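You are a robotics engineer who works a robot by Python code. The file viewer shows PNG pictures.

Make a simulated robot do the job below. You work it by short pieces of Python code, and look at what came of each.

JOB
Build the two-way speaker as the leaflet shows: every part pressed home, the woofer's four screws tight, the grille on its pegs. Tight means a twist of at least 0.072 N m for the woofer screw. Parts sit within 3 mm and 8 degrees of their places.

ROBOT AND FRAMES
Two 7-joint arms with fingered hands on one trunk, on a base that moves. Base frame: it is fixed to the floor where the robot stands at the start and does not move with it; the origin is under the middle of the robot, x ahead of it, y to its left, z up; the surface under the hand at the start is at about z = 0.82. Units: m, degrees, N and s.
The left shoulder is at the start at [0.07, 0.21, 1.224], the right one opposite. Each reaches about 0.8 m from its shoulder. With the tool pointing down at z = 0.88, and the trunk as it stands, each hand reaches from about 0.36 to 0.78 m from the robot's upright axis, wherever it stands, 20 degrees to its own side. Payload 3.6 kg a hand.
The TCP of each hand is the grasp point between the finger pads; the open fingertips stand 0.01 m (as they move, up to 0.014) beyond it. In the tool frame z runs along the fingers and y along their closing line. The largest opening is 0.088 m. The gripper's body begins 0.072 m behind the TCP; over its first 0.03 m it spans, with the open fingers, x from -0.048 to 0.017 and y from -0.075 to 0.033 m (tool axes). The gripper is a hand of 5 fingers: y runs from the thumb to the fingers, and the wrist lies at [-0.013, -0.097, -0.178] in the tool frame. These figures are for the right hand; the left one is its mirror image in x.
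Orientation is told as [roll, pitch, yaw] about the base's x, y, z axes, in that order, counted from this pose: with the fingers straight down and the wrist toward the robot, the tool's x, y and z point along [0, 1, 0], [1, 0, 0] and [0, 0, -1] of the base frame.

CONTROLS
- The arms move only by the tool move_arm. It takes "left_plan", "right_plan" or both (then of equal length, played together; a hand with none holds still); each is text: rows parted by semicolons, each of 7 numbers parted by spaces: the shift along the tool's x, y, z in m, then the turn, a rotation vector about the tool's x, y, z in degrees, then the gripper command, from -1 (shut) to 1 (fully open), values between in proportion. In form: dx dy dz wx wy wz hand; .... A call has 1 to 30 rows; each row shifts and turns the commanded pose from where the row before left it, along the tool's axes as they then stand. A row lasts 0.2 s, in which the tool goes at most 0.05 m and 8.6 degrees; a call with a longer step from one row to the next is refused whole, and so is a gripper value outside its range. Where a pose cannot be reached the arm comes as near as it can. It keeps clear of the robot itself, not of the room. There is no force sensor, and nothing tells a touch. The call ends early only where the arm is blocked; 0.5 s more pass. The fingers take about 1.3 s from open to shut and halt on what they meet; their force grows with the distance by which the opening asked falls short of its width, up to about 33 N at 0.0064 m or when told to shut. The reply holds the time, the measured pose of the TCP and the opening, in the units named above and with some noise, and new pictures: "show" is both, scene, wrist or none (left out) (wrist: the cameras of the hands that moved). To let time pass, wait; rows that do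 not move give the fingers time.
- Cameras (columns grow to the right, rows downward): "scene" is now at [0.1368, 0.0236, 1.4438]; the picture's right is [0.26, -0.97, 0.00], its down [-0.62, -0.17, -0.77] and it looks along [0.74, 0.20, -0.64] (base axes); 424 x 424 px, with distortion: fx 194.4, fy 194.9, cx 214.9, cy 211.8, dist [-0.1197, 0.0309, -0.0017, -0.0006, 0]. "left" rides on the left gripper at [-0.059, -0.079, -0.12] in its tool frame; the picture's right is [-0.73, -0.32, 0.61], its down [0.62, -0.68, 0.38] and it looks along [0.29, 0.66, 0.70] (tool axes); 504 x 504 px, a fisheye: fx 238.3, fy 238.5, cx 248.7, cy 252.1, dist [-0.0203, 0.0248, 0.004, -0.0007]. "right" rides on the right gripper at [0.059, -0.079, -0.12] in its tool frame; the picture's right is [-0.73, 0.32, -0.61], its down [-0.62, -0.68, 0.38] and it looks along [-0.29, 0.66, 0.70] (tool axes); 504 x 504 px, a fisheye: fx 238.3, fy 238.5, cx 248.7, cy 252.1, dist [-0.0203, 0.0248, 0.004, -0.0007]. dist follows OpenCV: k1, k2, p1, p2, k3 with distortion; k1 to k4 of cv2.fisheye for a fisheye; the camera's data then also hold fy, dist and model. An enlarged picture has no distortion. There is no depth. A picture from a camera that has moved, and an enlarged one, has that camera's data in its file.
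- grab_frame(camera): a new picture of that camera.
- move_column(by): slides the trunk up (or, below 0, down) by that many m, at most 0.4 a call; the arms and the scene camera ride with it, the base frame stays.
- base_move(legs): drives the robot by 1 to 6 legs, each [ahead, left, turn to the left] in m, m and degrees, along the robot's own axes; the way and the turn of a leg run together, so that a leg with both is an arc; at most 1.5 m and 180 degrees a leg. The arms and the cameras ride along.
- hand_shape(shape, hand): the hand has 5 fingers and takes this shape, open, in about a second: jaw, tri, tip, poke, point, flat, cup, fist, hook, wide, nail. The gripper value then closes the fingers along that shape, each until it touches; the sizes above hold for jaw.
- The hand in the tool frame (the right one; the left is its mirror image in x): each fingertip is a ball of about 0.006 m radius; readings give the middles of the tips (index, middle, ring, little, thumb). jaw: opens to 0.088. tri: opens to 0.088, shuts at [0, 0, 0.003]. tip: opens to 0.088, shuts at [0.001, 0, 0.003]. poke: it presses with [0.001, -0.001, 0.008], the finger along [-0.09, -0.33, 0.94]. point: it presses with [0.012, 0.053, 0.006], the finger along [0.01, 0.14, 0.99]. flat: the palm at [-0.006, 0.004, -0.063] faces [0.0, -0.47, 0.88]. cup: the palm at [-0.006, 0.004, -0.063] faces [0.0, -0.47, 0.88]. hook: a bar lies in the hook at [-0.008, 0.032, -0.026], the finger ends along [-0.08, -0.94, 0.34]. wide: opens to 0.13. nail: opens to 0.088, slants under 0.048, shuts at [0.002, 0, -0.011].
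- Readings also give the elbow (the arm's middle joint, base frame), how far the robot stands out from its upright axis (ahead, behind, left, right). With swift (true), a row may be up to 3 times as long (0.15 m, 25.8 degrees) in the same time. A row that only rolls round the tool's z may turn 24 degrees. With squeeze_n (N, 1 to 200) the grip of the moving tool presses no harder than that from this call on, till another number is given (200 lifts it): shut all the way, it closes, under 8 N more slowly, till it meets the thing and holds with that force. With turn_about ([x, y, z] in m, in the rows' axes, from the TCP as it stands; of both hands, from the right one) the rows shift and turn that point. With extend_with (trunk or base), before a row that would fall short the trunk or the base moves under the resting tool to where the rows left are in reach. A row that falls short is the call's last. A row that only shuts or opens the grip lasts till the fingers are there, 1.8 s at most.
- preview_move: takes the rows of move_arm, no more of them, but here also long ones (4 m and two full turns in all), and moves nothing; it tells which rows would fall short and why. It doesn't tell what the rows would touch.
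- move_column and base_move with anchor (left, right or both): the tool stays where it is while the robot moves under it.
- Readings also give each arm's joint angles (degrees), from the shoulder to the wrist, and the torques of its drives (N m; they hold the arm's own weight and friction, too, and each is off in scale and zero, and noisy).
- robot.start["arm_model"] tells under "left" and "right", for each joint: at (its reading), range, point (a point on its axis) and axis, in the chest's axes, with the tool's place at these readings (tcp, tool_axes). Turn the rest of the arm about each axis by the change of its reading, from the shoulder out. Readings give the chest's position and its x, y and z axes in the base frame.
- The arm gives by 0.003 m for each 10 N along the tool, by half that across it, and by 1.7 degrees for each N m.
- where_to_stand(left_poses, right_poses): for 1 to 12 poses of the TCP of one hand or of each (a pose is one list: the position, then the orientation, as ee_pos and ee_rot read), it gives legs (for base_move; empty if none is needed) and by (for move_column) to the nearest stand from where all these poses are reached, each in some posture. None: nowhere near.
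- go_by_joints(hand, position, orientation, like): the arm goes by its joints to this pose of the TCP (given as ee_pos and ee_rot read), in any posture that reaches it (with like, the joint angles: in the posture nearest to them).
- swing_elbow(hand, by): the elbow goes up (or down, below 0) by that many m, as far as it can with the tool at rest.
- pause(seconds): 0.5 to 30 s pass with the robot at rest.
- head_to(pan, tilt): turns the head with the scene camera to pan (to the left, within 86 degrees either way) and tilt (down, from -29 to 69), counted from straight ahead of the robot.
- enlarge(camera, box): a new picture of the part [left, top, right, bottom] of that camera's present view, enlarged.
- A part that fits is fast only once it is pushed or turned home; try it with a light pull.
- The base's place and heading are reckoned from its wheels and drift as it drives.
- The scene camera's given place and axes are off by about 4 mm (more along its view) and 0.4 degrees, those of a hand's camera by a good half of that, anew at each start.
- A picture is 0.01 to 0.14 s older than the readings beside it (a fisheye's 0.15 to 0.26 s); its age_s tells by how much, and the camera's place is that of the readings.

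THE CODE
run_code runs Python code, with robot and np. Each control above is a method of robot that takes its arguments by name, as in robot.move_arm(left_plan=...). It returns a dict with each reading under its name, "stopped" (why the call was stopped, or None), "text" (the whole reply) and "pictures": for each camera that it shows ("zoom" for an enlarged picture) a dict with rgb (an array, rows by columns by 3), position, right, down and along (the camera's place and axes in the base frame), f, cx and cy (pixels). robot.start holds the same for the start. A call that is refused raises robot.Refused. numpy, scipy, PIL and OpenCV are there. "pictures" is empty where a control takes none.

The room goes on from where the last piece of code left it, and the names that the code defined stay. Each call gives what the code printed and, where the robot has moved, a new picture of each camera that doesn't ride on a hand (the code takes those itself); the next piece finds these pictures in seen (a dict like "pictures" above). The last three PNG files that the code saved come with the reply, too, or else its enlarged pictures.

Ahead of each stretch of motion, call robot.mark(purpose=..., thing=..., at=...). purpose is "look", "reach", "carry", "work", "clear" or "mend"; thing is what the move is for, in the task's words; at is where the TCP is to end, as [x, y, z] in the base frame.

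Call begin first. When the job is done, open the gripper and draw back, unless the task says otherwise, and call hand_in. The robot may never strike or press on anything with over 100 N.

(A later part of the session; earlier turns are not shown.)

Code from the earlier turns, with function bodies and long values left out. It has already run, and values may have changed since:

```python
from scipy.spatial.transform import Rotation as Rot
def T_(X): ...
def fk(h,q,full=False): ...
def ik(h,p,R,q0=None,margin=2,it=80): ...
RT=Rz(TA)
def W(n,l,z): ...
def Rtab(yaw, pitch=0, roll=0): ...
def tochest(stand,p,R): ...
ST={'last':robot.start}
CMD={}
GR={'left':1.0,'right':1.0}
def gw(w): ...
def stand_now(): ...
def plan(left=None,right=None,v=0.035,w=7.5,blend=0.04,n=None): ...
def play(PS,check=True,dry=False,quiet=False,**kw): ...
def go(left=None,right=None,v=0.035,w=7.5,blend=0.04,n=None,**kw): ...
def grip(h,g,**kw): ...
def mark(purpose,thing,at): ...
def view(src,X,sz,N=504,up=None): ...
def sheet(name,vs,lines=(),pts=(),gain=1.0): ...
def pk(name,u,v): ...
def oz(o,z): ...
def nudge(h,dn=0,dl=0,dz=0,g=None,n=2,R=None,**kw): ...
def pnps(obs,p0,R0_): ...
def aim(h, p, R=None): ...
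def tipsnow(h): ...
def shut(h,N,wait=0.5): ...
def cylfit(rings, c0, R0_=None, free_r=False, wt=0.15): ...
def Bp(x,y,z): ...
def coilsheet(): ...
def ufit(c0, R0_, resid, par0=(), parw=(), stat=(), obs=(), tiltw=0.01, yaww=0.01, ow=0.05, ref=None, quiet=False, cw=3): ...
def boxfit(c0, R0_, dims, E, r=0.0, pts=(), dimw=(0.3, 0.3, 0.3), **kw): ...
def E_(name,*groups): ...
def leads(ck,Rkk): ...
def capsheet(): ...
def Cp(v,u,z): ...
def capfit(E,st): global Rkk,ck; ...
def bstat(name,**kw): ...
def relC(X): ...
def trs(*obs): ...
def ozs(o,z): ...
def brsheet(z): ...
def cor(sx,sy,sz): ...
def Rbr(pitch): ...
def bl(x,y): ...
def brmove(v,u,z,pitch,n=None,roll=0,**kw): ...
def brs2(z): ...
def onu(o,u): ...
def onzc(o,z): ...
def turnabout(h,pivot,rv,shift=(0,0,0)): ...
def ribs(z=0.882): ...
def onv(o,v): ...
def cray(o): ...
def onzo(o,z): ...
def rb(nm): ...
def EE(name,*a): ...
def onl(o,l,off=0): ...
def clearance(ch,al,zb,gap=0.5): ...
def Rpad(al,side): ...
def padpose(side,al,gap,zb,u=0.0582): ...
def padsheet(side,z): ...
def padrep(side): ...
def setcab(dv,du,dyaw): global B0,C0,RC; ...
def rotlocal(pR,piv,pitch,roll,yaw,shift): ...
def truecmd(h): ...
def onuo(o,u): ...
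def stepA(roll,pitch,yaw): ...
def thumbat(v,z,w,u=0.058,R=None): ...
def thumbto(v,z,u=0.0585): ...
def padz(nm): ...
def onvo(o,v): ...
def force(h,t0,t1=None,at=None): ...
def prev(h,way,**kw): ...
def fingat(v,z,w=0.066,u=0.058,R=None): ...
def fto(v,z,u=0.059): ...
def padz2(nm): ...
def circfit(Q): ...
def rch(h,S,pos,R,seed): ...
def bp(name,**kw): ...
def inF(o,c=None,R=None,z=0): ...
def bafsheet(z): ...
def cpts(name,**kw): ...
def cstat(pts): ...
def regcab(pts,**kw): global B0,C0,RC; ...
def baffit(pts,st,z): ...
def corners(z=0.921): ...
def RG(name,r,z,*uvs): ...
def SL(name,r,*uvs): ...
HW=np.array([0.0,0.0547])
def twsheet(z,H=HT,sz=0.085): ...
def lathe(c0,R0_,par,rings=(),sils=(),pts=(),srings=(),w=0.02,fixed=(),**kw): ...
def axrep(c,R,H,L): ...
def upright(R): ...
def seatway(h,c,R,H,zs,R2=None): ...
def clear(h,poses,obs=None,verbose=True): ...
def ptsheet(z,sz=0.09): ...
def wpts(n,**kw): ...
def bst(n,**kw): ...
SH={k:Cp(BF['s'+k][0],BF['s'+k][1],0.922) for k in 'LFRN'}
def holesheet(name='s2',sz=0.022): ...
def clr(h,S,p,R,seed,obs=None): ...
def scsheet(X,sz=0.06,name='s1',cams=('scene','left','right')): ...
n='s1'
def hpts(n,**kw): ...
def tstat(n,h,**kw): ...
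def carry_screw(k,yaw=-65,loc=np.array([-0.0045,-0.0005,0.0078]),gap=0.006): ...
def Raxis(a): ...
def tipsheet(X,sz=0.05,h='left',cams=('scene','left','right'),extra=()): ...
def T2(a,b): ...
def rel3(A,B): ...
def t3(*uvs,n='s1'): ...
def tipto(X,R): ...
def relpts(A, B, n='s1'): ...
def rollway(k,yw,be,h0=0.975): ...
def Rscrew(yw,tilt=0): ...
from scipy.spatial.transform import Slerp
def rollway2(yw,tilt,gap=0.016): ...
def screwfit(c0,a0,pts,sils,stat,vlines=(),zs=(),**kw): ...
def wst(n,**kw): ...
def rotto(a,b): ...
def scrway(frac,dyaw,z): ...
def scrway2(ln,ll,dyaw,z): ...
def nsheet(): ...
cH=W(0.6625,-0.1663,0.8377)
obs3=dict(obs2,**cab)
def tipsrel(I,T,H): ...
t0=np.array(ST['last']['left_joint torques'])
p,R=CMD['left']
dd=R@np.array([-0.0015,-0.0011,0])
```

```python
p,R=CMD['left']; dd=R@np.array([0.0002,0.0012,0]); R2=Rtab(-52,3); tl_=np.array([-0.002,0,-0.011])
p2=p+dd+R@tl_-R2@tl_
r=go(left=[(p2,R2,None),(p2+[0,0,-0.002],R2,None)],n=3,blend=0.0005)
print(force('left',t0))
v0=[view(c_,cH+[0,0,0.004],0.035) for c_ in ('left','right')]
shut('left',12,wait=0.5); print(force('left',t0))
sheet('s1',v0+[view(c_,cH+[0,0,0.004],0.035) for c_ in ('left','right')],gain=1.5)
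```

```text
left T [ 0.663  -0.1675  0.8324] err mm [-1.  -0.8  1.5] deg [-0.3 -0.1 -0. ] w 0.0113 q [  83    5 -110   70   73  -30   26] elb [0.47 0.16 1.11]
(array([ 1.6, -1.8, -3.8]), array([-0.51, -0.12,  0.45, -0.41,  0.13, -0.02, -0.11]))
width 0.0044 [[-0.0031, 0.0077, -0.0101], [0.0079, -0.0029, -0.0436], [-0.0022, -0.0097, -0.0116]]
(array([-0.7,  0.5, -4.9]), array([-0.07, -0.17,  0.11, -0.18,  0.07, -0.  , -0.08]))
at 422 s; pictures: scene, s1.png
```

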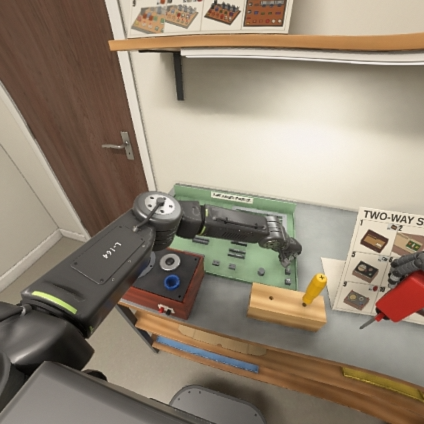

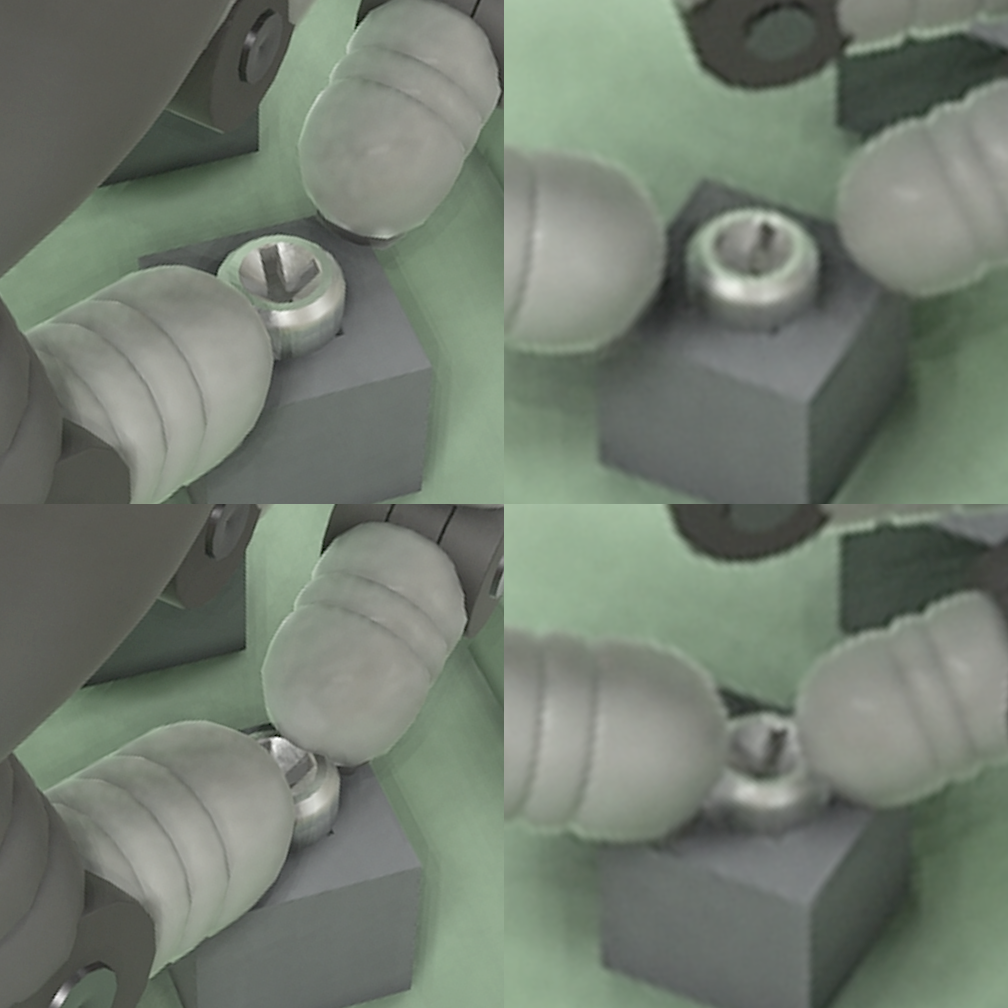

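```python
mark('carry','screw',SH['L']+[0,0,0.004])
r=nudge('left',dz=0.011,n=4); print(r['left_fingertips'],r['left_width'])
Xv=cH+[0,0,0.011]
v0=[view(c_,Xv,0.035) for c_ in ('left','right')]
r=robot.pause(seconds=2); ST['last']=r; print(r['left_fingertips'],r['left_width'])
sheet('s1',v0+[view(c_,Xv,0.035) for c_ in ('left','right')],gain=1.5)
```

```text
left T [ 0.6637 -0.1662  0.8435] err mm [-0.2  0.4  1.6] deg [-0.2 -0.2  0.1] w 0.0019 q [  84    6 -109   71   73  -31   26] elb [0.47 0.16 1.12]
[[-0.0039, 0.0069, -0.009], [0.0068, -0.0034, -0.0465], [0.0211, -0.0038, -0.0531], [0.0299, -0.0051, -0.0563], [-0.0017, -0.0094, -0.0111]] 0.0019
[[-0.0052, 0.008, -0.0089], [0.0068, -0.0023, -0.0491], [0.0208, -0.0036, -0.0554], [0.0316, -0.0052, -0.0588], [-0.0039, -0.0076, -0.0112]] 0.0013
at 425 s; pictures: scene, s1.png
```

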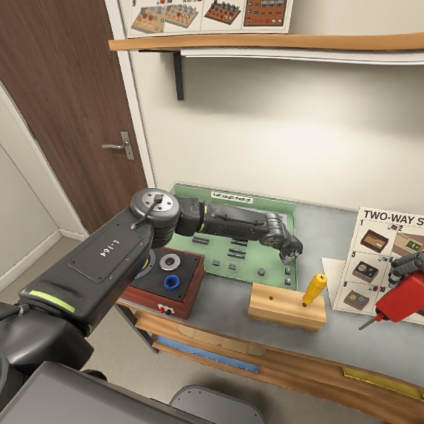

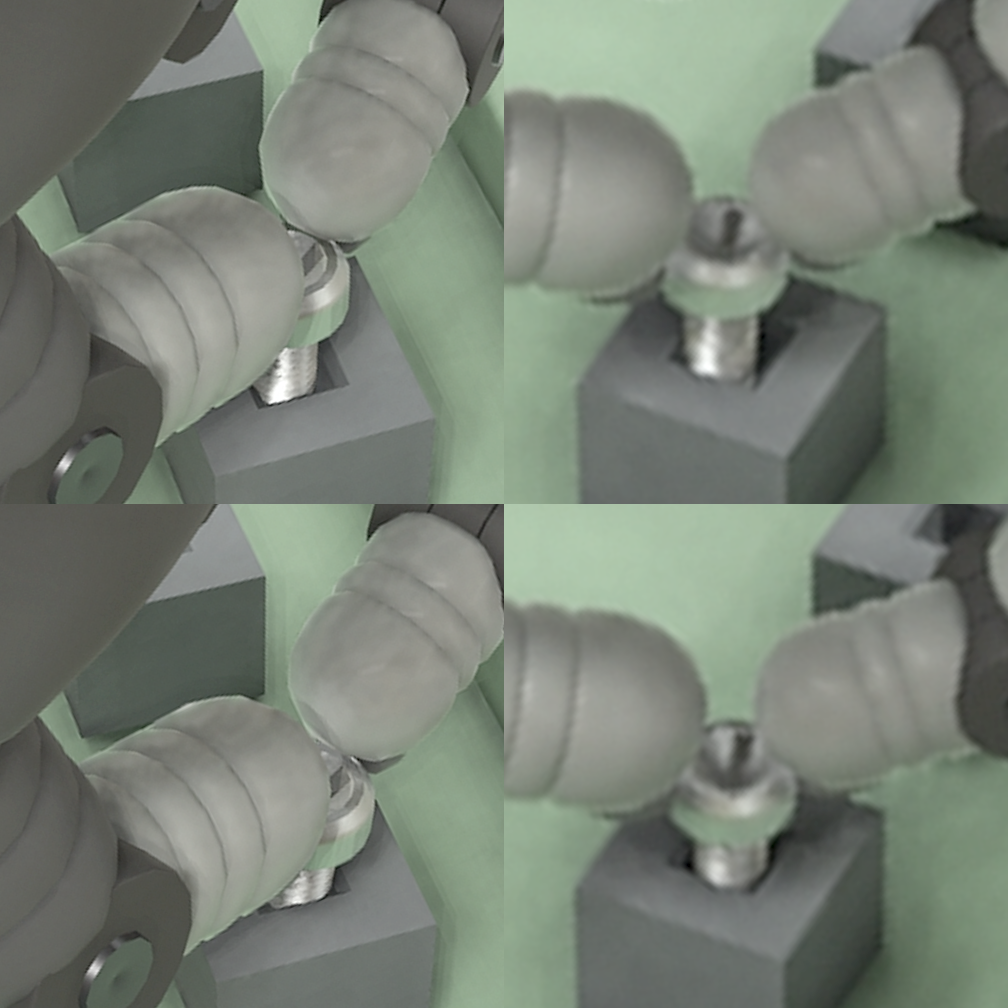

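```python
r=grip('left',-1,squeeze_n=3); print(r['left_fingertips'],r['left_width'])
v0=[view(c_,Xv,0.035) for c_ in ('left','right')]
r=robot.pause(seconds=4); ST['last']=r; print(r['left_fingertips'],r['left_width'])
sheet('s1',v0+[view(c_,Xv,0.035) for c_ in ('left','right')],gain=1.5)
```

```text
left T [ 0.6639 -0.1667  0.8435] err mm [-0.  -0.   1.6] deg [-0.2 -0.2  0.1] w 0.0021 q [  84    5 -109   71   73  -31   26] elb [0.47 0.16 1.12]
[[-0.004, 0.0073, -0.0097], [0.0068, -0.0023, -0.0491], [0.0208, -0.0036, -0.0554], [0.0316, -0.0052, -0.0588], [-0.0041, -0.0093, -0.0111]] 0.0021
[[-0.004, 0.0073, -0.0097], [0.0071, -0.003, -0.0451], [0.0207, -0.0045, -0.052], [0.0301, -0.0059, -0.0563], [-0.002, -0.0086, -0.011]] 0.0022
at 430 s; pictures: scene, s1.png
```

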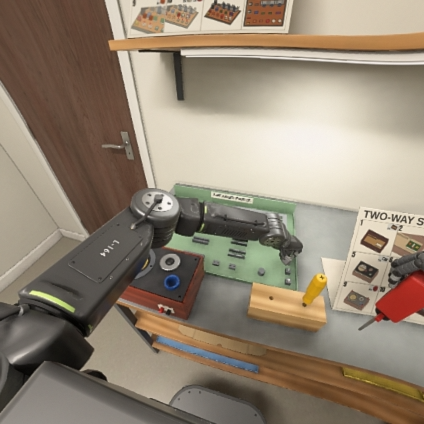

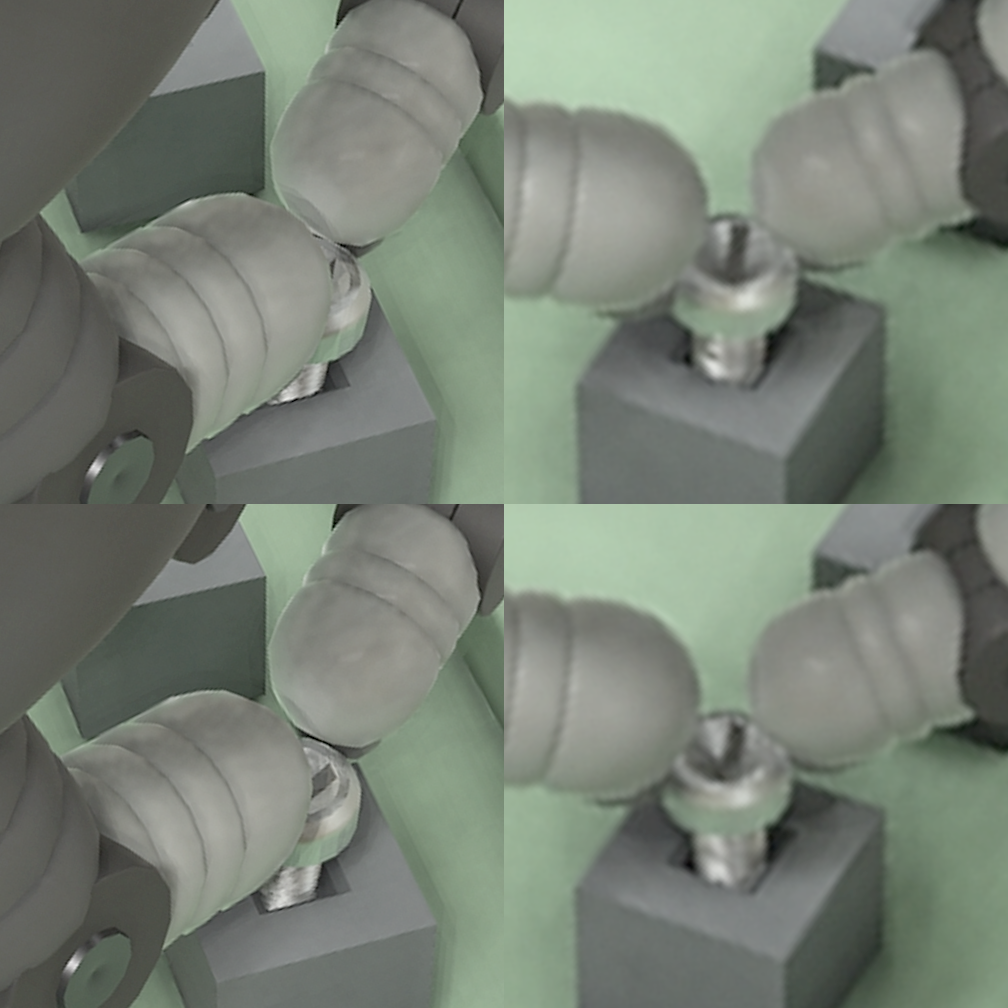

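```python
m=tipsrel(((356,666),(834,682)),((208,790),(600,692)),((321,776),(727,747)))
pts_=[(pk(n,321,776),0.016),(pk(n,727,747),0.016)]
sil=[(pk(n,*uv),0.0023) for uv in ((321,870),(317,890),(260,895),(698,840),(700,872),(766,840),(765,868))]+[(pk(n,*uv),0.0045) for uv in ((362,797),(662,795),(793,785))]
cT,aT=screwfit(cH-[0,0,0.004],np.array([0,0,1.]),pts_,sil,[],ow=1); print(aT@CMD['left'][1], ufit.res.round(1))
```

```text
rel (n,l,z) mm [ 6.75 -4.72  2.32] res -0.0 ref [ 0.6541 -0.1683  0.855 ]
rel (n,l,z) mm [-2.42  8.35  3.85] res 0.1 ref [ 0.6541 -0.1683  0.855 ]
tips mid rel head top: tool [ 2.82  0.06 -3.09]
rms 0.73 max 1.82 {'left': [0.1, -0.1, 0.1], 'right': [-0.1, 0.1, -0.1]} lean (n,l) deg [-17.3  -7.4]
[-0.313  -0.0316 -0.9492] [ 0.2  0.3  0.2 -0.1  0.  -0.1  1.1  1.6 -1.8 -0.  -0.   0.1 -0.  -1.1  0.1 -0. ]
at 430 s; pictures: none, as the robot has not moved
```

```python
mark('mend','screw',CMD['left'][0]-[0,0,0.008])
r=nudge('left',dz=-0.006,n=2)
r=grip('left',gw(0.011),squeeze_n=200)
r=nudge('left',dz=-0.0015,n=1)
print(r['left_fingertips'],force('left',t0))
scsheet(cH+[0,0,0.004],0.04,cams=('left','right'))
```

```text
left T [ 0.6625 -0.1659  0.8372] err mm [-1.5  0.8  1.3] deg [-0.2 -0.3  0.1] w 0.0022 q [  84    5 -109   70   73  -31   26] elb [0.47 0.16 1.12]
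left T [ 0.6626 -0.1661  0.8371] err mm [-1.3  0.5  1.2] deg [-0.2 -0.2  0.1] w 0.0104 q [  84    5 -109   70   73  -31   26] elb [0.47 0.16 1.11]
left T [ 0.6635 -0.1667  0.8359] err mm [-0.4 -0.   1.5] deg [-0.2 -0.2  0.1] w 0.0105 q [  83    5 -109   70   73  -31   26] elb [0.47 0.16 1.11]
[[-0.0023, 0.0123, -0.0103], [0.0077, -0.0034, -0.0386], [0.0215, -0.0065, -0.0462], [0.0301, -0.007, -0.052], [-0.002, -0.0119, -0.0117]] (array([ 1.1, -1.8, -2.4]), array([-0.21, -0.54,  0.33, -0.31,  0.04, -0.07, -0.06]))
at 433 s; pictures: scene, s1.png
```

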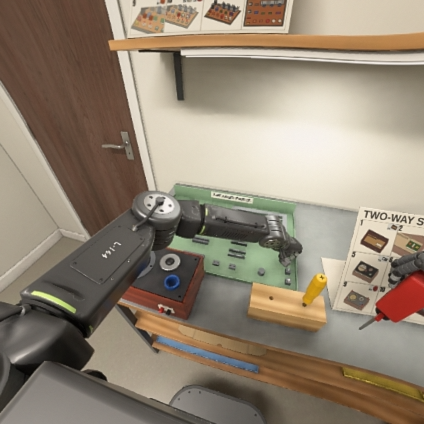

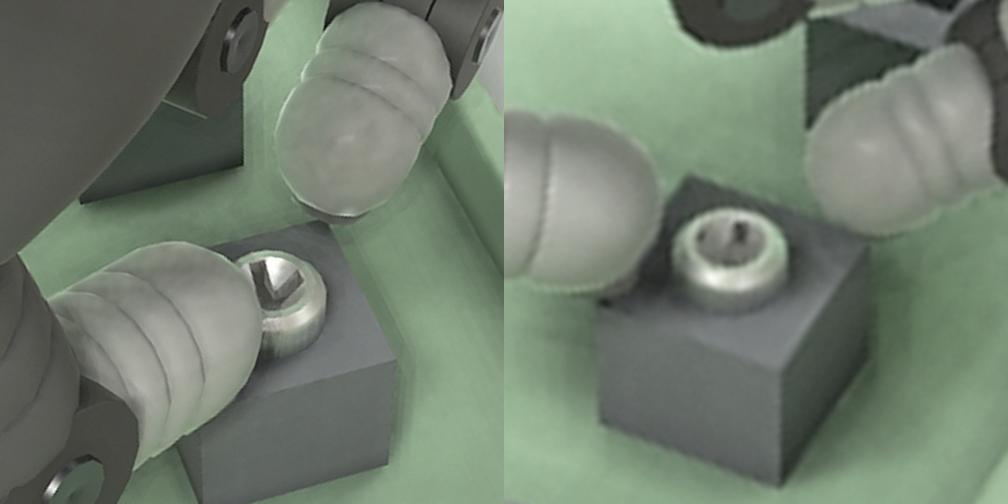

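```python
m=tipsrel(((345,146),(877,163)),((177,327),(573,203)),((270,278),(729,238)))
```

```text
rel (n,l,z) mm [ 8.04 -8.8   4.61] res 0.3 ref [ 0.6579 -0.1662  0.8441]
rel (n,l,z) mm [-7.75  9.63  6.39] res -0.0 ref [ 0.6579 -0.1662  0.8441]
tips mid rel head top: tool [ 0.37  0.05 -5.5 ]
at 433 s; pictures: none, as the robot has not moved
```

```python
p,R=CMD['left']; dd=R@np.array([-0.0012,0.0003,0])
r=go(left=[(p+dd,None,None),(p+dd+[0,0,-0.003],None,None)],n=3,blend=0.0005)
print(force('left',t0))
shut('left',3,wait=0.5); print(force('left',t0))
v0=[view(c_,cH+[0,0,0.004],0.035) for c_ in ('left','right')]
r=nudge('left',dz=0.011,n=4); print(r['left_fingertips'],r['left_width'])
sheet('s1',v0+[view(c_,Xv,0.035) for c_ in ('left','right')],gain=1.5)
```

```text
left T [ 0.6644 -0.1672  0.8346] err mm [1.2 0.4 3.2] deg [-0.2 -0.2  0.1] w 0.0105 q [  83    5 -109   70   73  -31   26] elb [0.47 0.16 1.11]
(array([ 1.3, -1.8, -3.1]), array([-0.43, -0.32,  0.45, -0.36,  0.08, -0.05, -0.08]))
width 0.0045 [[-0.0029, 0.0065, -0.0104], [0.0069, -0.0022, -0.0439], [-0.0018, -0.0102, -0.0122]]
(array([-0. , -0.1, -2.9]), array([-0.38, -0.24,  0.38, -0.26,  0.06, -0.04, -0.07]))
left T [ 0.6622 -0.1666  0.8438] err mm [-1.   1.   1.4] deg [-0.2 -0.2  0.1] w 0.0038 q [  84    6 -109   71   73  -32   26] elb [0.46 0.16 1.12]
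[[-0.0029, 0.0065, -0.0104], [0.0069, -0.0022, -0.0439], [0.0216, -0.0055, -0.051], [0.0309, -0.0061, -0.056], [-0.0023, -0.0087, -0.0118]] 0.0038
at 436 s; pictures: scene, s1.png
```

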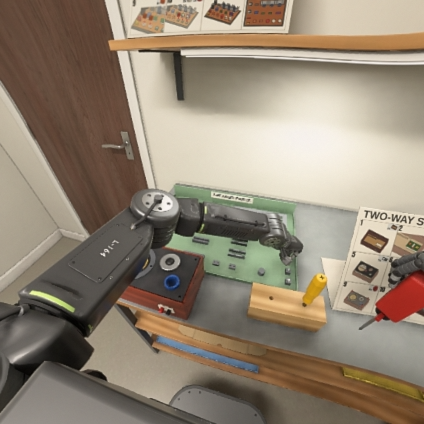

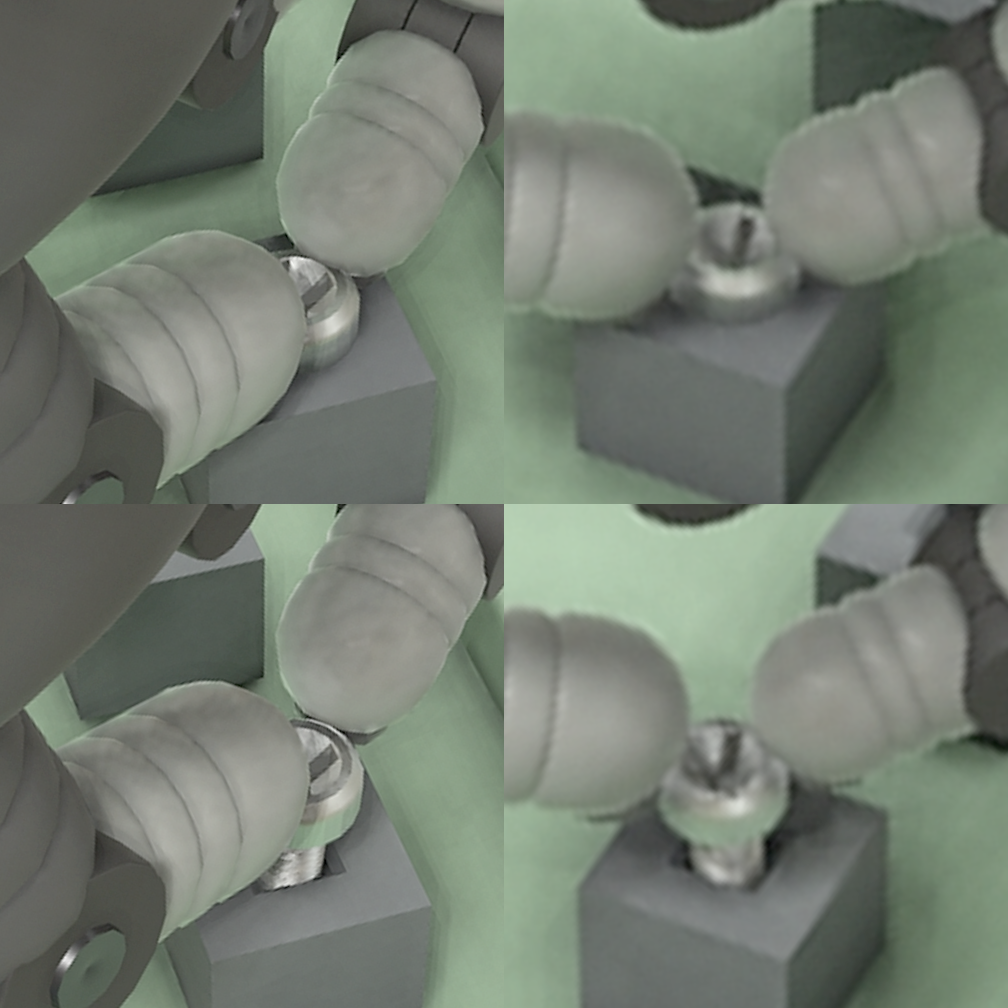

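```python
def carry_screw(k,gap=0.005,loc=np.array([-0.0032,-0.0005,0.0085]),Rp=None):
    Rp=CMD['left'][1] if Rp is None else Rp; pp_=SH[k]+[0,0,gap]-Rp@loc; p=CMD['left'][0]; t_=T_(p); e_=T_(pp_)
    way=[(W(t_[0],t_[1]+0.005,0.878),None,None),(W(0.635,min(e_[1]-0.12,0.16),0.885),Rp,None),(W(0.585,e_[1]-0.015,0.958),Rp,None),(np.r_[pp_[:2],0.956],Rp,None),(pp_,Rp,None)]
    PS=plan(left=way,blend=0.04,v=0.045); print(len(PS['left']),clear('left',PS['left'],obs3)[0])
    mark('carry','screw',pp_-[0,0,gap+0.006])
    return play(PS)
r=carry_screw('L')
print(r['left_fingertips'])
t0=np.array(ST['last']['left_joint torques'])
scsheet(SH['L']+[0,0,0.008],0.04)
```

```text
16 {'yellow': (np.float64(0.033), 'cam'), 'leaflet': (np.float64(0.104), 'palm'), 'block': (np.float64(0.075), 'cam'), 'cab': (np.float64(0.057), 'flange'), 'plug': (np.float64(0.066), 'palm')}
left T [0.4789 0.3297 0.9323] err mm [ 1.1  0.9 -3.2] deg [-0.3 -0.2  0.1] w 0.0 q [ 88 100 -97 115 116 -51 -50] elb [0.14 0.47 1.15]
[[-0.0035, 0.0031, -0.0105], [0.0078, -0.003, -0.0434], [0.0216, -0.0055, -0.051], [0.0307, -0.0062, -0.0546], [-0.0017, -0.0057, -0.0112]]
at 441 s; pictures: scene, s1.png
```

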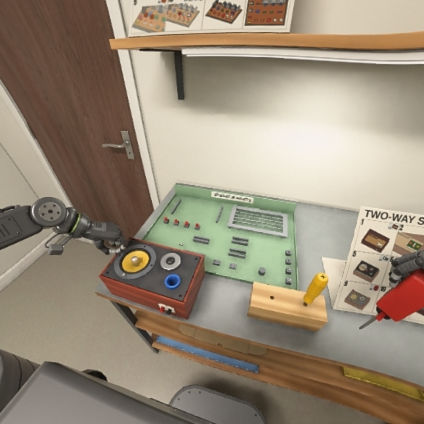

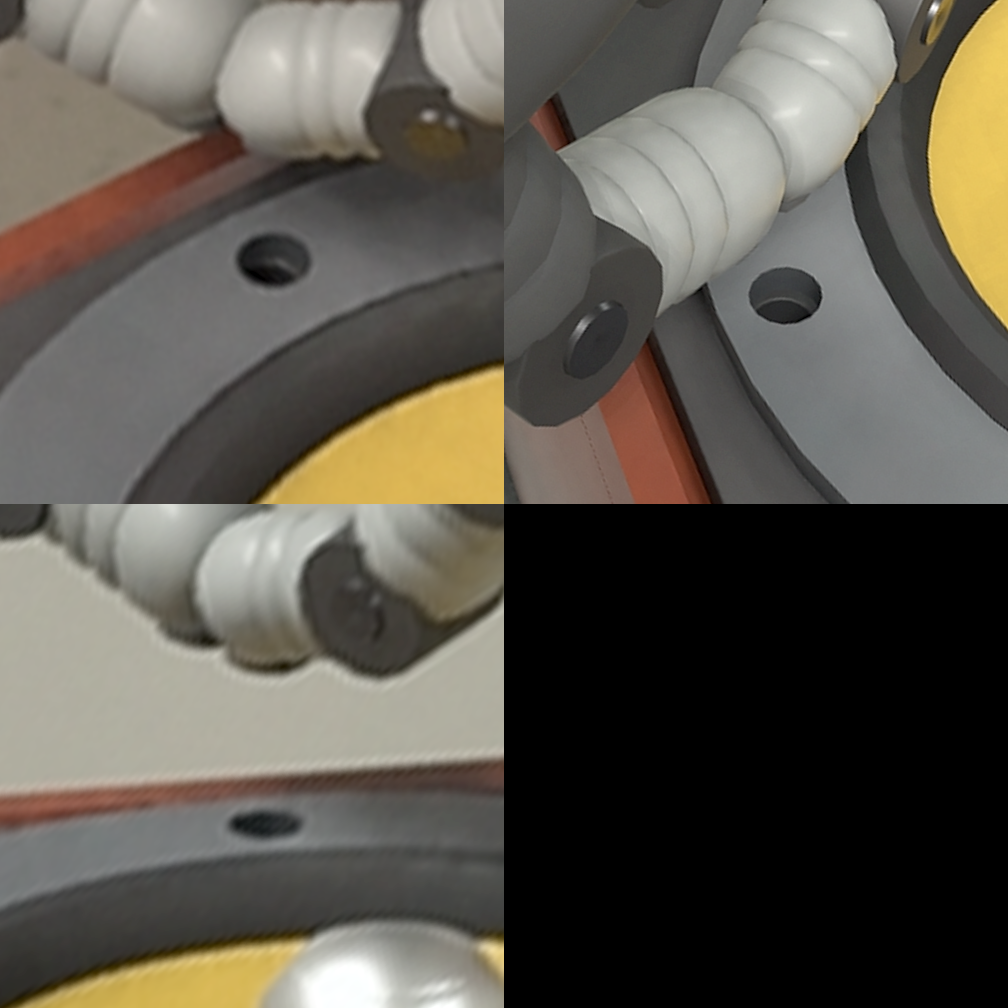

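```python
sheet('s1',[view('scene',W(0.64,0.2,0.825),0.2),view('left',W(0.64,0.2,0.825),0.2),view('right',W(0.64,0.2,0.825),0.2),view('scene',Cp(*HW,0.922),0.16)],gain=1.3)
```

```text
at 441 s; pictures: s1.png
```

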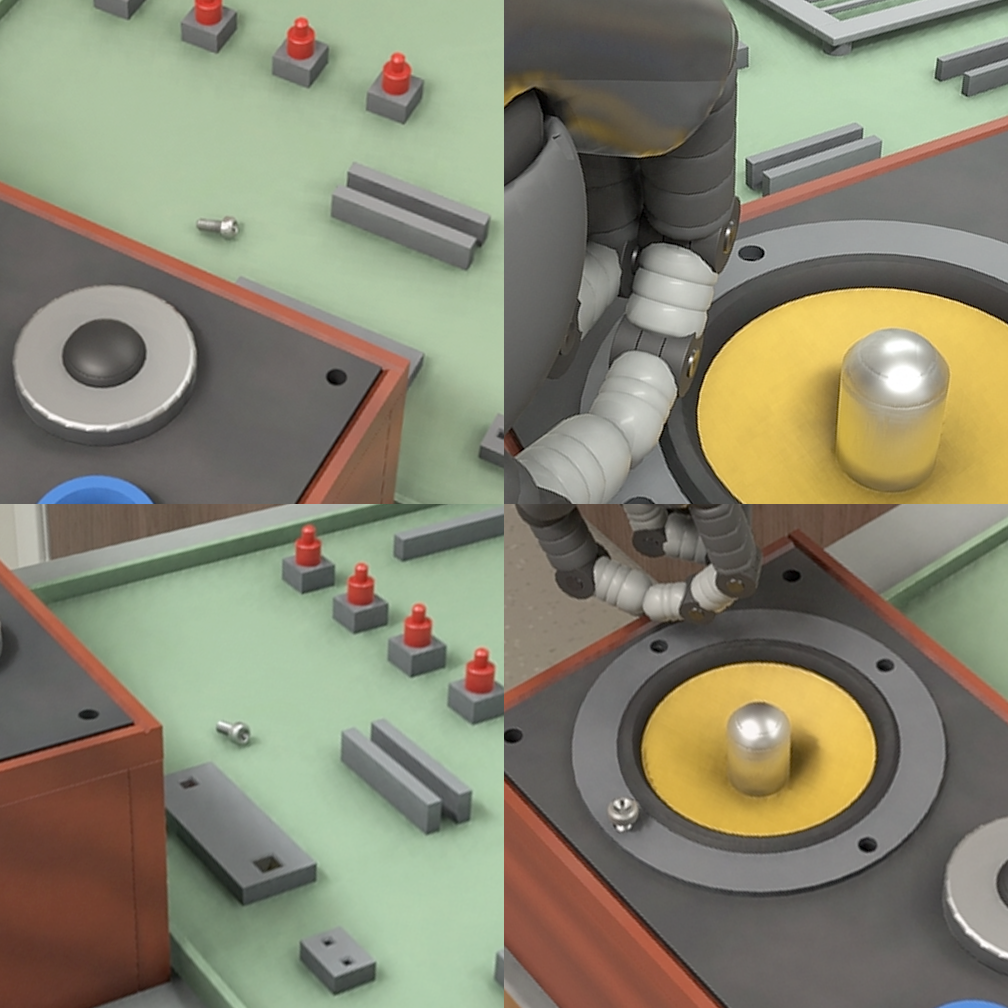

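```python
Xl=t3((220,228),(234,733))
scsheet(Xl,0.035,cams=('scene','right'))
S=stand_now(); qL=ST['last']['left_joint angles']
for yw in (-115,-125,-135,-145): print(yw,clr('left',S,Xl+[0,0,-0.005],Rtab(yw,3),[95,60,-107,90,130,-70,-85],obs3))
for z in (1.08,1.12,1.159):
    for yw in (-105,-120):
        R_=Rtab(yw,0,86); print(z,yw,clr('left',S[:3]+(z,),SH['L']+[0,0,0.012]+R_[:,2]*0.007,R_,[130,142,-140,124,136,-58,-165],obs3))
```

```text
[0.6377 0.2119 0.8272] [0.2 0.2]
-115 (array([  86.,   33., -124.,   46.,  153.,  -79., -121.]), 0.0016, (0.046, 'cam/cab'), array([0.43, 0.31, 1.12]))
-125 (array([  91.,   29., -138.,   47.,  162.,  -79., -132.]), 0.0144, (0.065, 'cam/cab'), array([0.44, 0.29, 1.14]))
-135 (array([  94.,   26., -145.,   49.,  162.,  -79., -139.]), 0.0287, (0.071, 'palm/cab'), array([0.45, 0.28, 1.15]))
-145 (array([  94.,   25., -145.,   50.,  162.,  -79., -146.]), 0.0417, (0.071, 'palm/cab'), array([0.45, 0.28, 1.15]))
1.08 -105 (array([ 145.,  136., -135.,  115.,  135.,  -64., -159.]), 0.0002, (-0.003, 'palm/cab'), array([0.06, 0.39, 0.9 ]))
1.08 -120 (array([ 151.,  127., -141.,  103.,  144.,  -79., -166.]), 0.0003, (0.006, 'palm/cab'), array([0.1 , 0.42, 0.92]))
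1.12 -105 (array([ 147.,  139., -140.,  111.,  133.,  -67., -165.]), 0.0002, (-0.003, 'palm/cab'), array([0.06, 0.38, 0.92]))
1.12 -120 (array([ 152.,  130., -145.,  102.,  141.,  -79., -170.]), 0.0073, (0.006, 'palm/cab'), array([0.09, 0.41, 0.95]))
1.159 -105 (array([ 149.,  142., -144.,  107.,  131.,  -69., -170.]), 0.0003, (-0.003, 'palm/cab'), array([0.06, 0.36, 0.95]))
1.159 -120 (array([ 152.,  137., -145.,  102.,  134.,  -79., -170.]), 0.0278, (0.006, 'palm/cab'), array([0.08, 0.38, 0.96]))
at 441 s; pictures: s1.png
```

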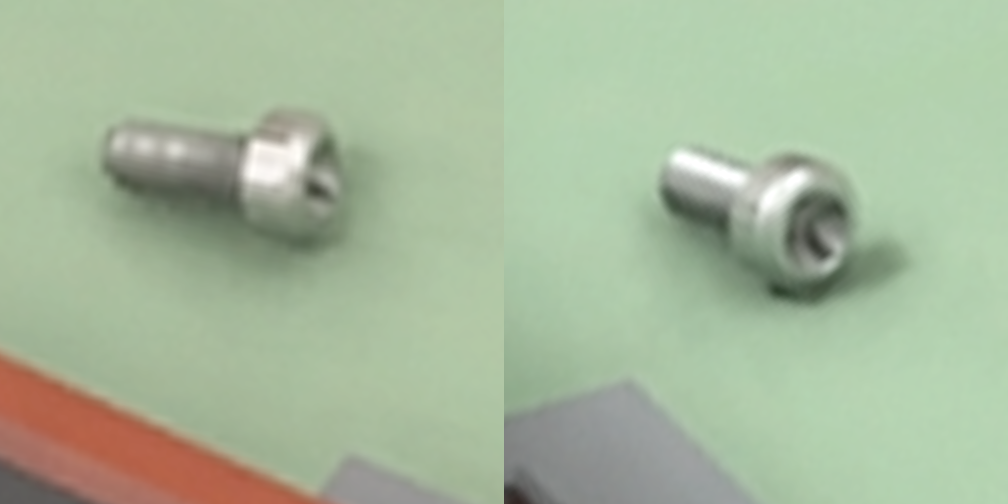

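```python
print(np.degrees(np.arctan2(*((oz(pk(n,322,180),0.8285)-oz(pk(n,110,150),0.826))@RT)[1::-1])), np.degrees(np.arctan2(*((oz(pk(n,818,235),0.8285)-oz(pk(n,672,180),0.826))@RT)[1::-1])))
def swing(poses,q0,dt=0.2,h='left'):
    S=stand_now(); Q=[]; q=np.array(q0,float)
    for p_,R_ in poses:
        q,e,_=ik(h,*tochest(S,p_,R_),q,it=21); Q.append(q.copy())
    Q=np.array(Q); tot=np.zeros(3); out=[]
    for i in range(len(Q)-1):
        qm=(Q[i]+Q[i+1])/2; qd=(Q[i+1]-Q[i])/dt; hh=0.05
        P=[fk(h,qm+s_*hh*qd,True) for s_ in (-1,0,1)]
        a=(P[0][0]+P[2][0]-2*P[1][0])/hh**2
        tot=tot-(a@P[1][1])*dt/100*1000; out.append(tot.copy())
    return np.array(out).round(2),Q.round(0)
def line(pts,Rs,step):
    out=[]
    for a,b,Ra,Rb in zip(pts,pts[1:],Rs,Rs[1:]):
        N=max(1,int(np.ceil(np.linalg.norm(b-a)/step))); sl=Slerp([0,1],Rot.from_matrix([Ra,Rb]))
        out+=[(a+(b-a)*t,sl(t).as_matrix()) for t in np.arange(N)/N]
    return out+[(pts[-1],Rs[-1])]
q0=[84,6,-109,71,73,-32,26]
pts=[W(0.662,-0.166,0.878),W(0.635,0.16,0.885),W(0.585,0.31,0.958),W(0.478,0.329,0.956)]
for yw in (-52,-20):
    o_,Q_=swing(line(pts,[Rtab(yw,3)]*4,0.045),q0); print(yw,o_[[3,7,9,-1]],Q_[-1])
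```

```text
-78.17197991954885 -76.76328781352524
-52 [[0.88 0.24 0.27]
 [1.5  0.43 0.51]
 [1.99 0.44 0.62]
 [2.92 0.   0.87]] [ 84. 100. -90. 115. 117. -54. -48.]
-20 [[0.7  0.81 0.29]
 [1.28 1.32 0.48]
 [1.93 1.48 0.48]
 [3.02 1.52 0.66]] [  99.  106. -103.  129.   83.  -48.    4.]
at 441 s; pictures: none, as the robot has not moved
```

```python
HC=oz(pk(n,292,176),0.8285); print(T_(HC))
sheet('s1',[view('scene',W(0.64,0.17,0.825),0.16),view('right',W(0.63,0.17,0.825),0.16)],gain=1.3)
```

```text
[0.6386 0.2082 0.8285]
at 441 s; pictures: s1.png
```

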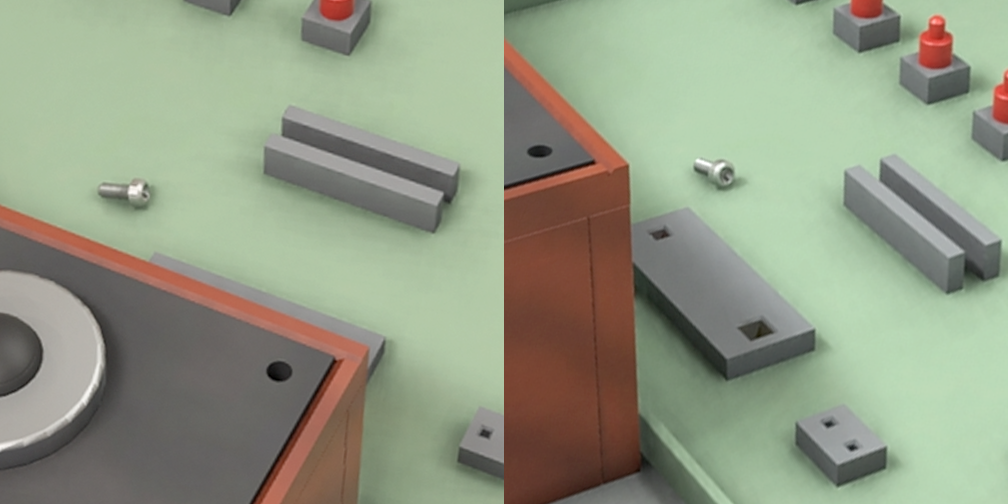

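```python
for nm,a,b in (('near rail NL',(265,146),(845,171)),('near rail NR',(437,205),(948,259)),('near rail FR',(443,193),(963,255)),('far rail NL',(283,117),(881,159)),('far rail NR',(455,174),(986,246)),('far rail FR',(460,165),(1000,242)),('near rail NR bottom',(436,231),(948,291)),('plate FL',(155,254),(689,210)),('plate FR',(385,338),(815,332))):
    print(nm,end=' '); t3(a,b)
```

```text
near rail NL [0.6663 0.1766 0.8381] [0. 0.]
near rail NR [0.6666 0.1172 0.8384] [0.3 0.3]
near rail FR [0.6725 0.1176 0.8378] [0.4 0.4]
far rail NL [0.6801 0.1766 0.8384] [0. 0.]
far rail NR [0.6805 0.1169 0.8389] [0.4 0.4]
far rail FR [0.6856 0.1171 0.8383] [0.1 0.1]
near rail NR bottom [0.6665 0.1165 0.8267] [0.1 0.1]
plate FL [0.6165 0.1907 0.8309] [0.1 0.1]
plate FR [0.6169 0.1129 0.8313] [0. 0.]
at 441 s; pictures: none, as the robot has not moved
```

```python
Rg=Rtab(-95,3); tl_th=np.array([-0.002,-0.0175,-0.0115])
TH0=HC+W(0.011,0.0115,0); TH0[2]=0.8335
p,R=CMD['left']; hov=TH0+[0,0,0.012]-Rg@tl_th
way=[(p+[0,0,0.03],None,None),(W(0.60,0.27,0.965),Rtab(-80,3),gw(0.023)),(hov+[0,0,0.06],Rg,gw(0.023)),(hov,Rg,gw(0.023))]
print(prev('left',way+[(hov-[0,0,0.015],Rg,None),(HC+[0,0,-0.011],Rtab(-107,3),None)]))
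PS=plan(left=way); print(clear('left',PS['left'],obs3)[0])
mark('mend','screw',hov-[0,0,0.012])
r=play(PS,squeeze_n=200); print(r['left_fingertips'])
scsheet(HC+W(0,0.003,0.008),0.06)
```

```text
every row is in reach
{'yellow': (np.float64(0.38), 'palm'), 'leaflet': (np.float64(0.465), 'palm'), 'block': (np.float64(0.273), 'palm'), 'cab': (np.float64(0.031), 'cam'), 'plug': (np.float64(0.066), 'fore')}
left T [0.6492 0.2029 0.8353] err mm [-0.8  1.4  0.4] deg [-0.4 -0.1 -0.1] w 0.0233 q [ 74  44 -92  59 129 -71 -93] elb [0.39 0.35 1.09]
[[-0.0022, 0.0165, -0.0109], [0.008, -0.0031, -0.0387], [0.0205, -0.006, -0.047], [0.0298, -0.0074, -0.0528], [-0.0015, -0.0179, -0.0113]]
at 443 s; pictures: scene, s1.png
```

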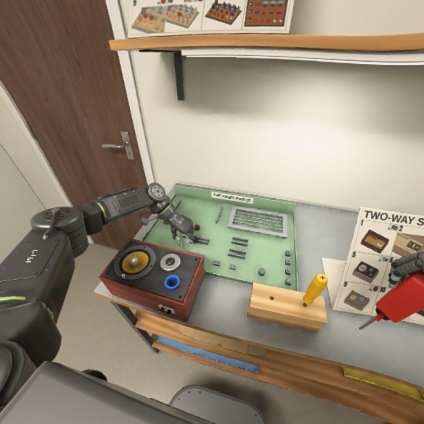

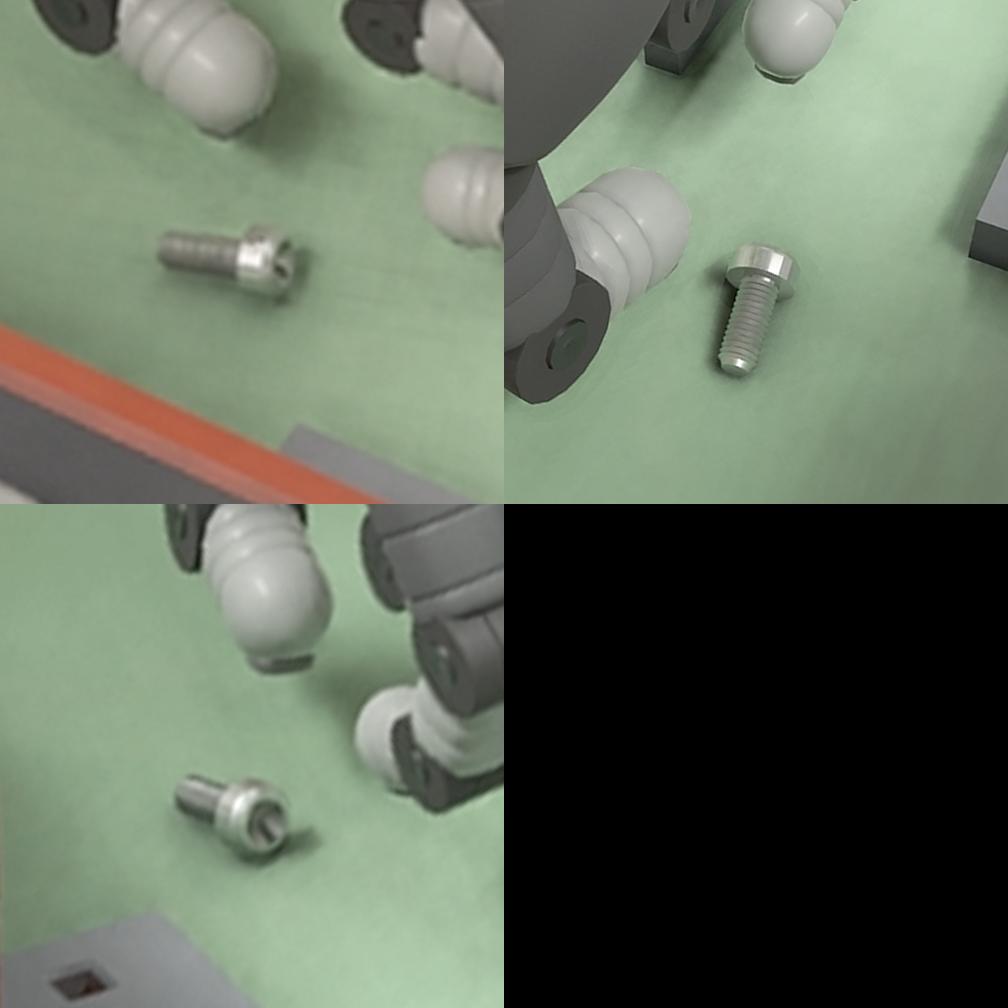

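```python
HD=((266,260),(762,272),(252,817))
dt=relpts(((217,72),(633,226),(274,603)),HD); di=relpts(((470,196),(790,33),(405,738)),HD)
```

```text
rel (n,l,z) mm [ 9.57 12.8  18.98] res 0.8 ref [0.6382 0.2084 0.8281]
rel (n,l,z) mm [  7.16 -22.86  19.25] res 0.9 ref [0.6382 0.2084 0.8281]
at 443 s; pictures: none, as the robot has not moved
```

```python
t0=np.array(ST['last']['left_joint torques']); p,R=CMD['left']
p1=p+W(0,-0.0003,-0.0143); p2=p1+W(-0.0165,-0.001,0)
r=go(left=[(p1,None,None)],n=3); print(force('left',t0))
r=go(left=[(p2,None,None)],n=7); print(force('left',t0))
scsheet(HC+W(-0.003,0.0,0.002),0.06)
```

```text
left T [0.65   0.2018 0.8195] err mm [-0.1  0.7 -1.1] deg [-0.3  0.   0. ] w 0.0232 q [ 73  43 -91  57 129 -70 -95] elb [0.39 0.35 1.08]
(array([-0.4,  0.7, -1.1]), array([-0.16,  0.47, -0.13,  0.01,  0.08,  0.03, -0.02]))
left T [0.6325 0.2008 0.8194] err mm [-1.1  0.6 -1.2] deg [-0.1 -0.2  0. ] w 0.0228 q [ 72  46 -91  64 128 -68 -92] elb [0.38 0.36 1.08]
(array([-0.9,  0.4, -1.1]), array([-0.78,  0.76,  0.37,  0.22,  0.03,  0.06,  0.04]))
at 447 s; pictures: scene, s1.png
```

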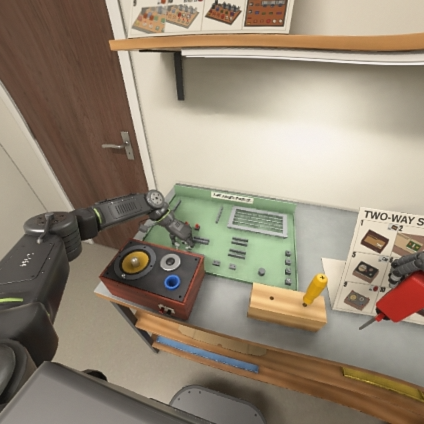

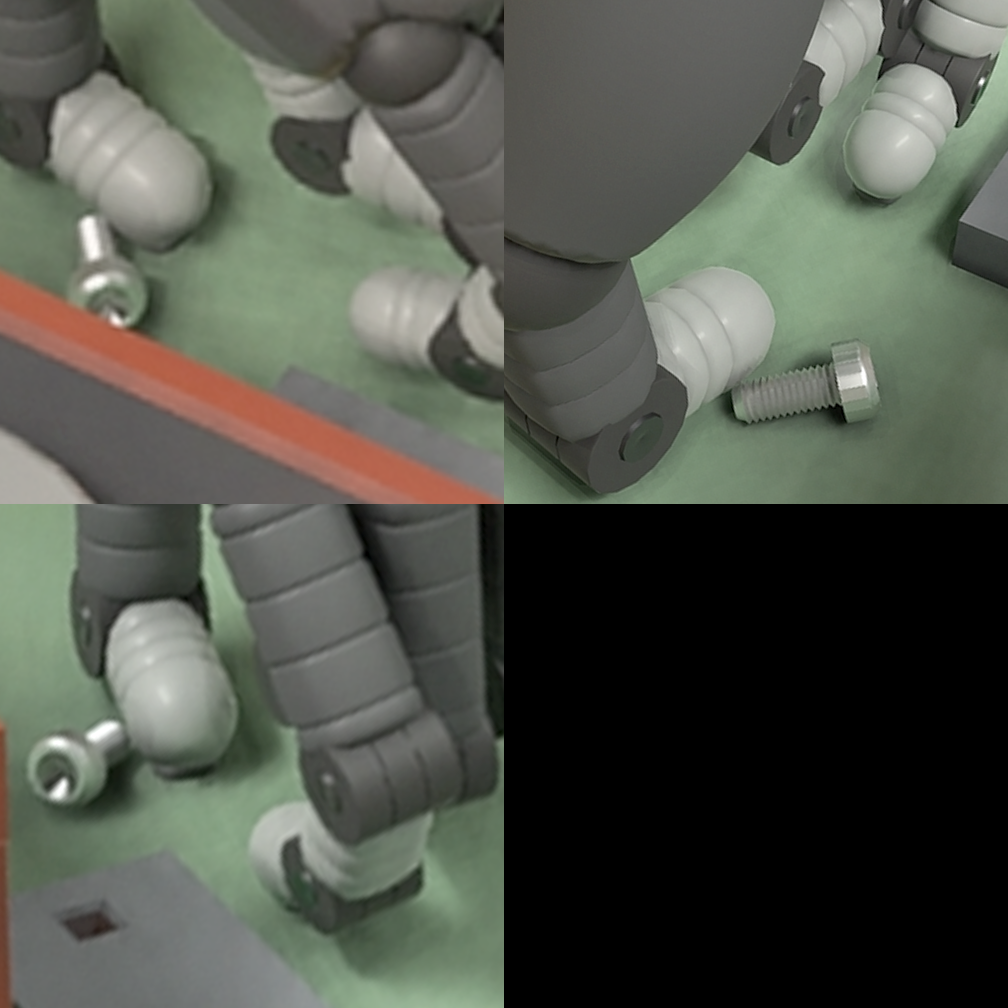

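```python
Hn=t3((108,290),(852,381),(68,768)); 
tipn=oz(pk(n,735,404),0.8259); hn=oz(pk(n,852,381),0.8283); hd2=np.degrees(np.arctan2(*((hn-tipn)@RT)[1::-1])); print(hd2,T_(tipn),T_(hn))
H1=W(0.6382,0.2084,0.8281); u=lambda a: W(np.cos(np.radians(a)),np.sin(np.radians(a)),0)
rho=np.linalg.lstsq((u(hd2)-u(-77.5))[:,None],(Hn-H1),rcond=None)[0][0]; APX=Hn-rho*u(hd2); print(rho,T_(APX),T_(H1-rho*u(-77.5)))
```

```text
[0.6168 0.2171 0.8279] [1.4 0.6 1.8]
-141.9252577137312 [0.6275 0.2255 0.8259] [0.6172 0.2175 0.8283]
0.02168283318172127 [0.6338 0.2305 0.8279] [0.6335 0.2296 0.8281]
at 447 s; pictures: none, as the robot has not moved
```

```python
Rg=Rtab(-100,0); st0=APX+0.015*u(-192); st0[2]=0.8325
r=go(left=[(CMD['left'][0]+[0,0,0.02],None,None),(st0+[0,0,0.026],Rg,None)],n=5,blend=0.01)
r=robot.hand_shape(shape='poke',hand='left'); ST['last']=r; GR['left']=1.0
print(r['left_fingertips'])
ti=tipsnow('left')[0]; print(T_(ti))
scsheet(st0+[0,0,0.008],0.07)
```

```text
left T [0.6183 0.2339 0.8576] err mm [-0.8  0.3 -0.9] deg [-0.2 -0.2  0.3] w 0.0228 q [ 79  52 -94  69 127 -73 -93] elb [0.37 0.39 1.11]
[[-0.0025, 0.0039, 0.0037], [0.0079, -0.0029, -0.0347], [0.021, -0.006, -0.0424], [0.0325, -0.0071, -0.046], [-0.0108, -0.0002, -0.032]]
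[0.6177 0.2316 0.8536]
at 450 s; pictures: scene, s1.png
```

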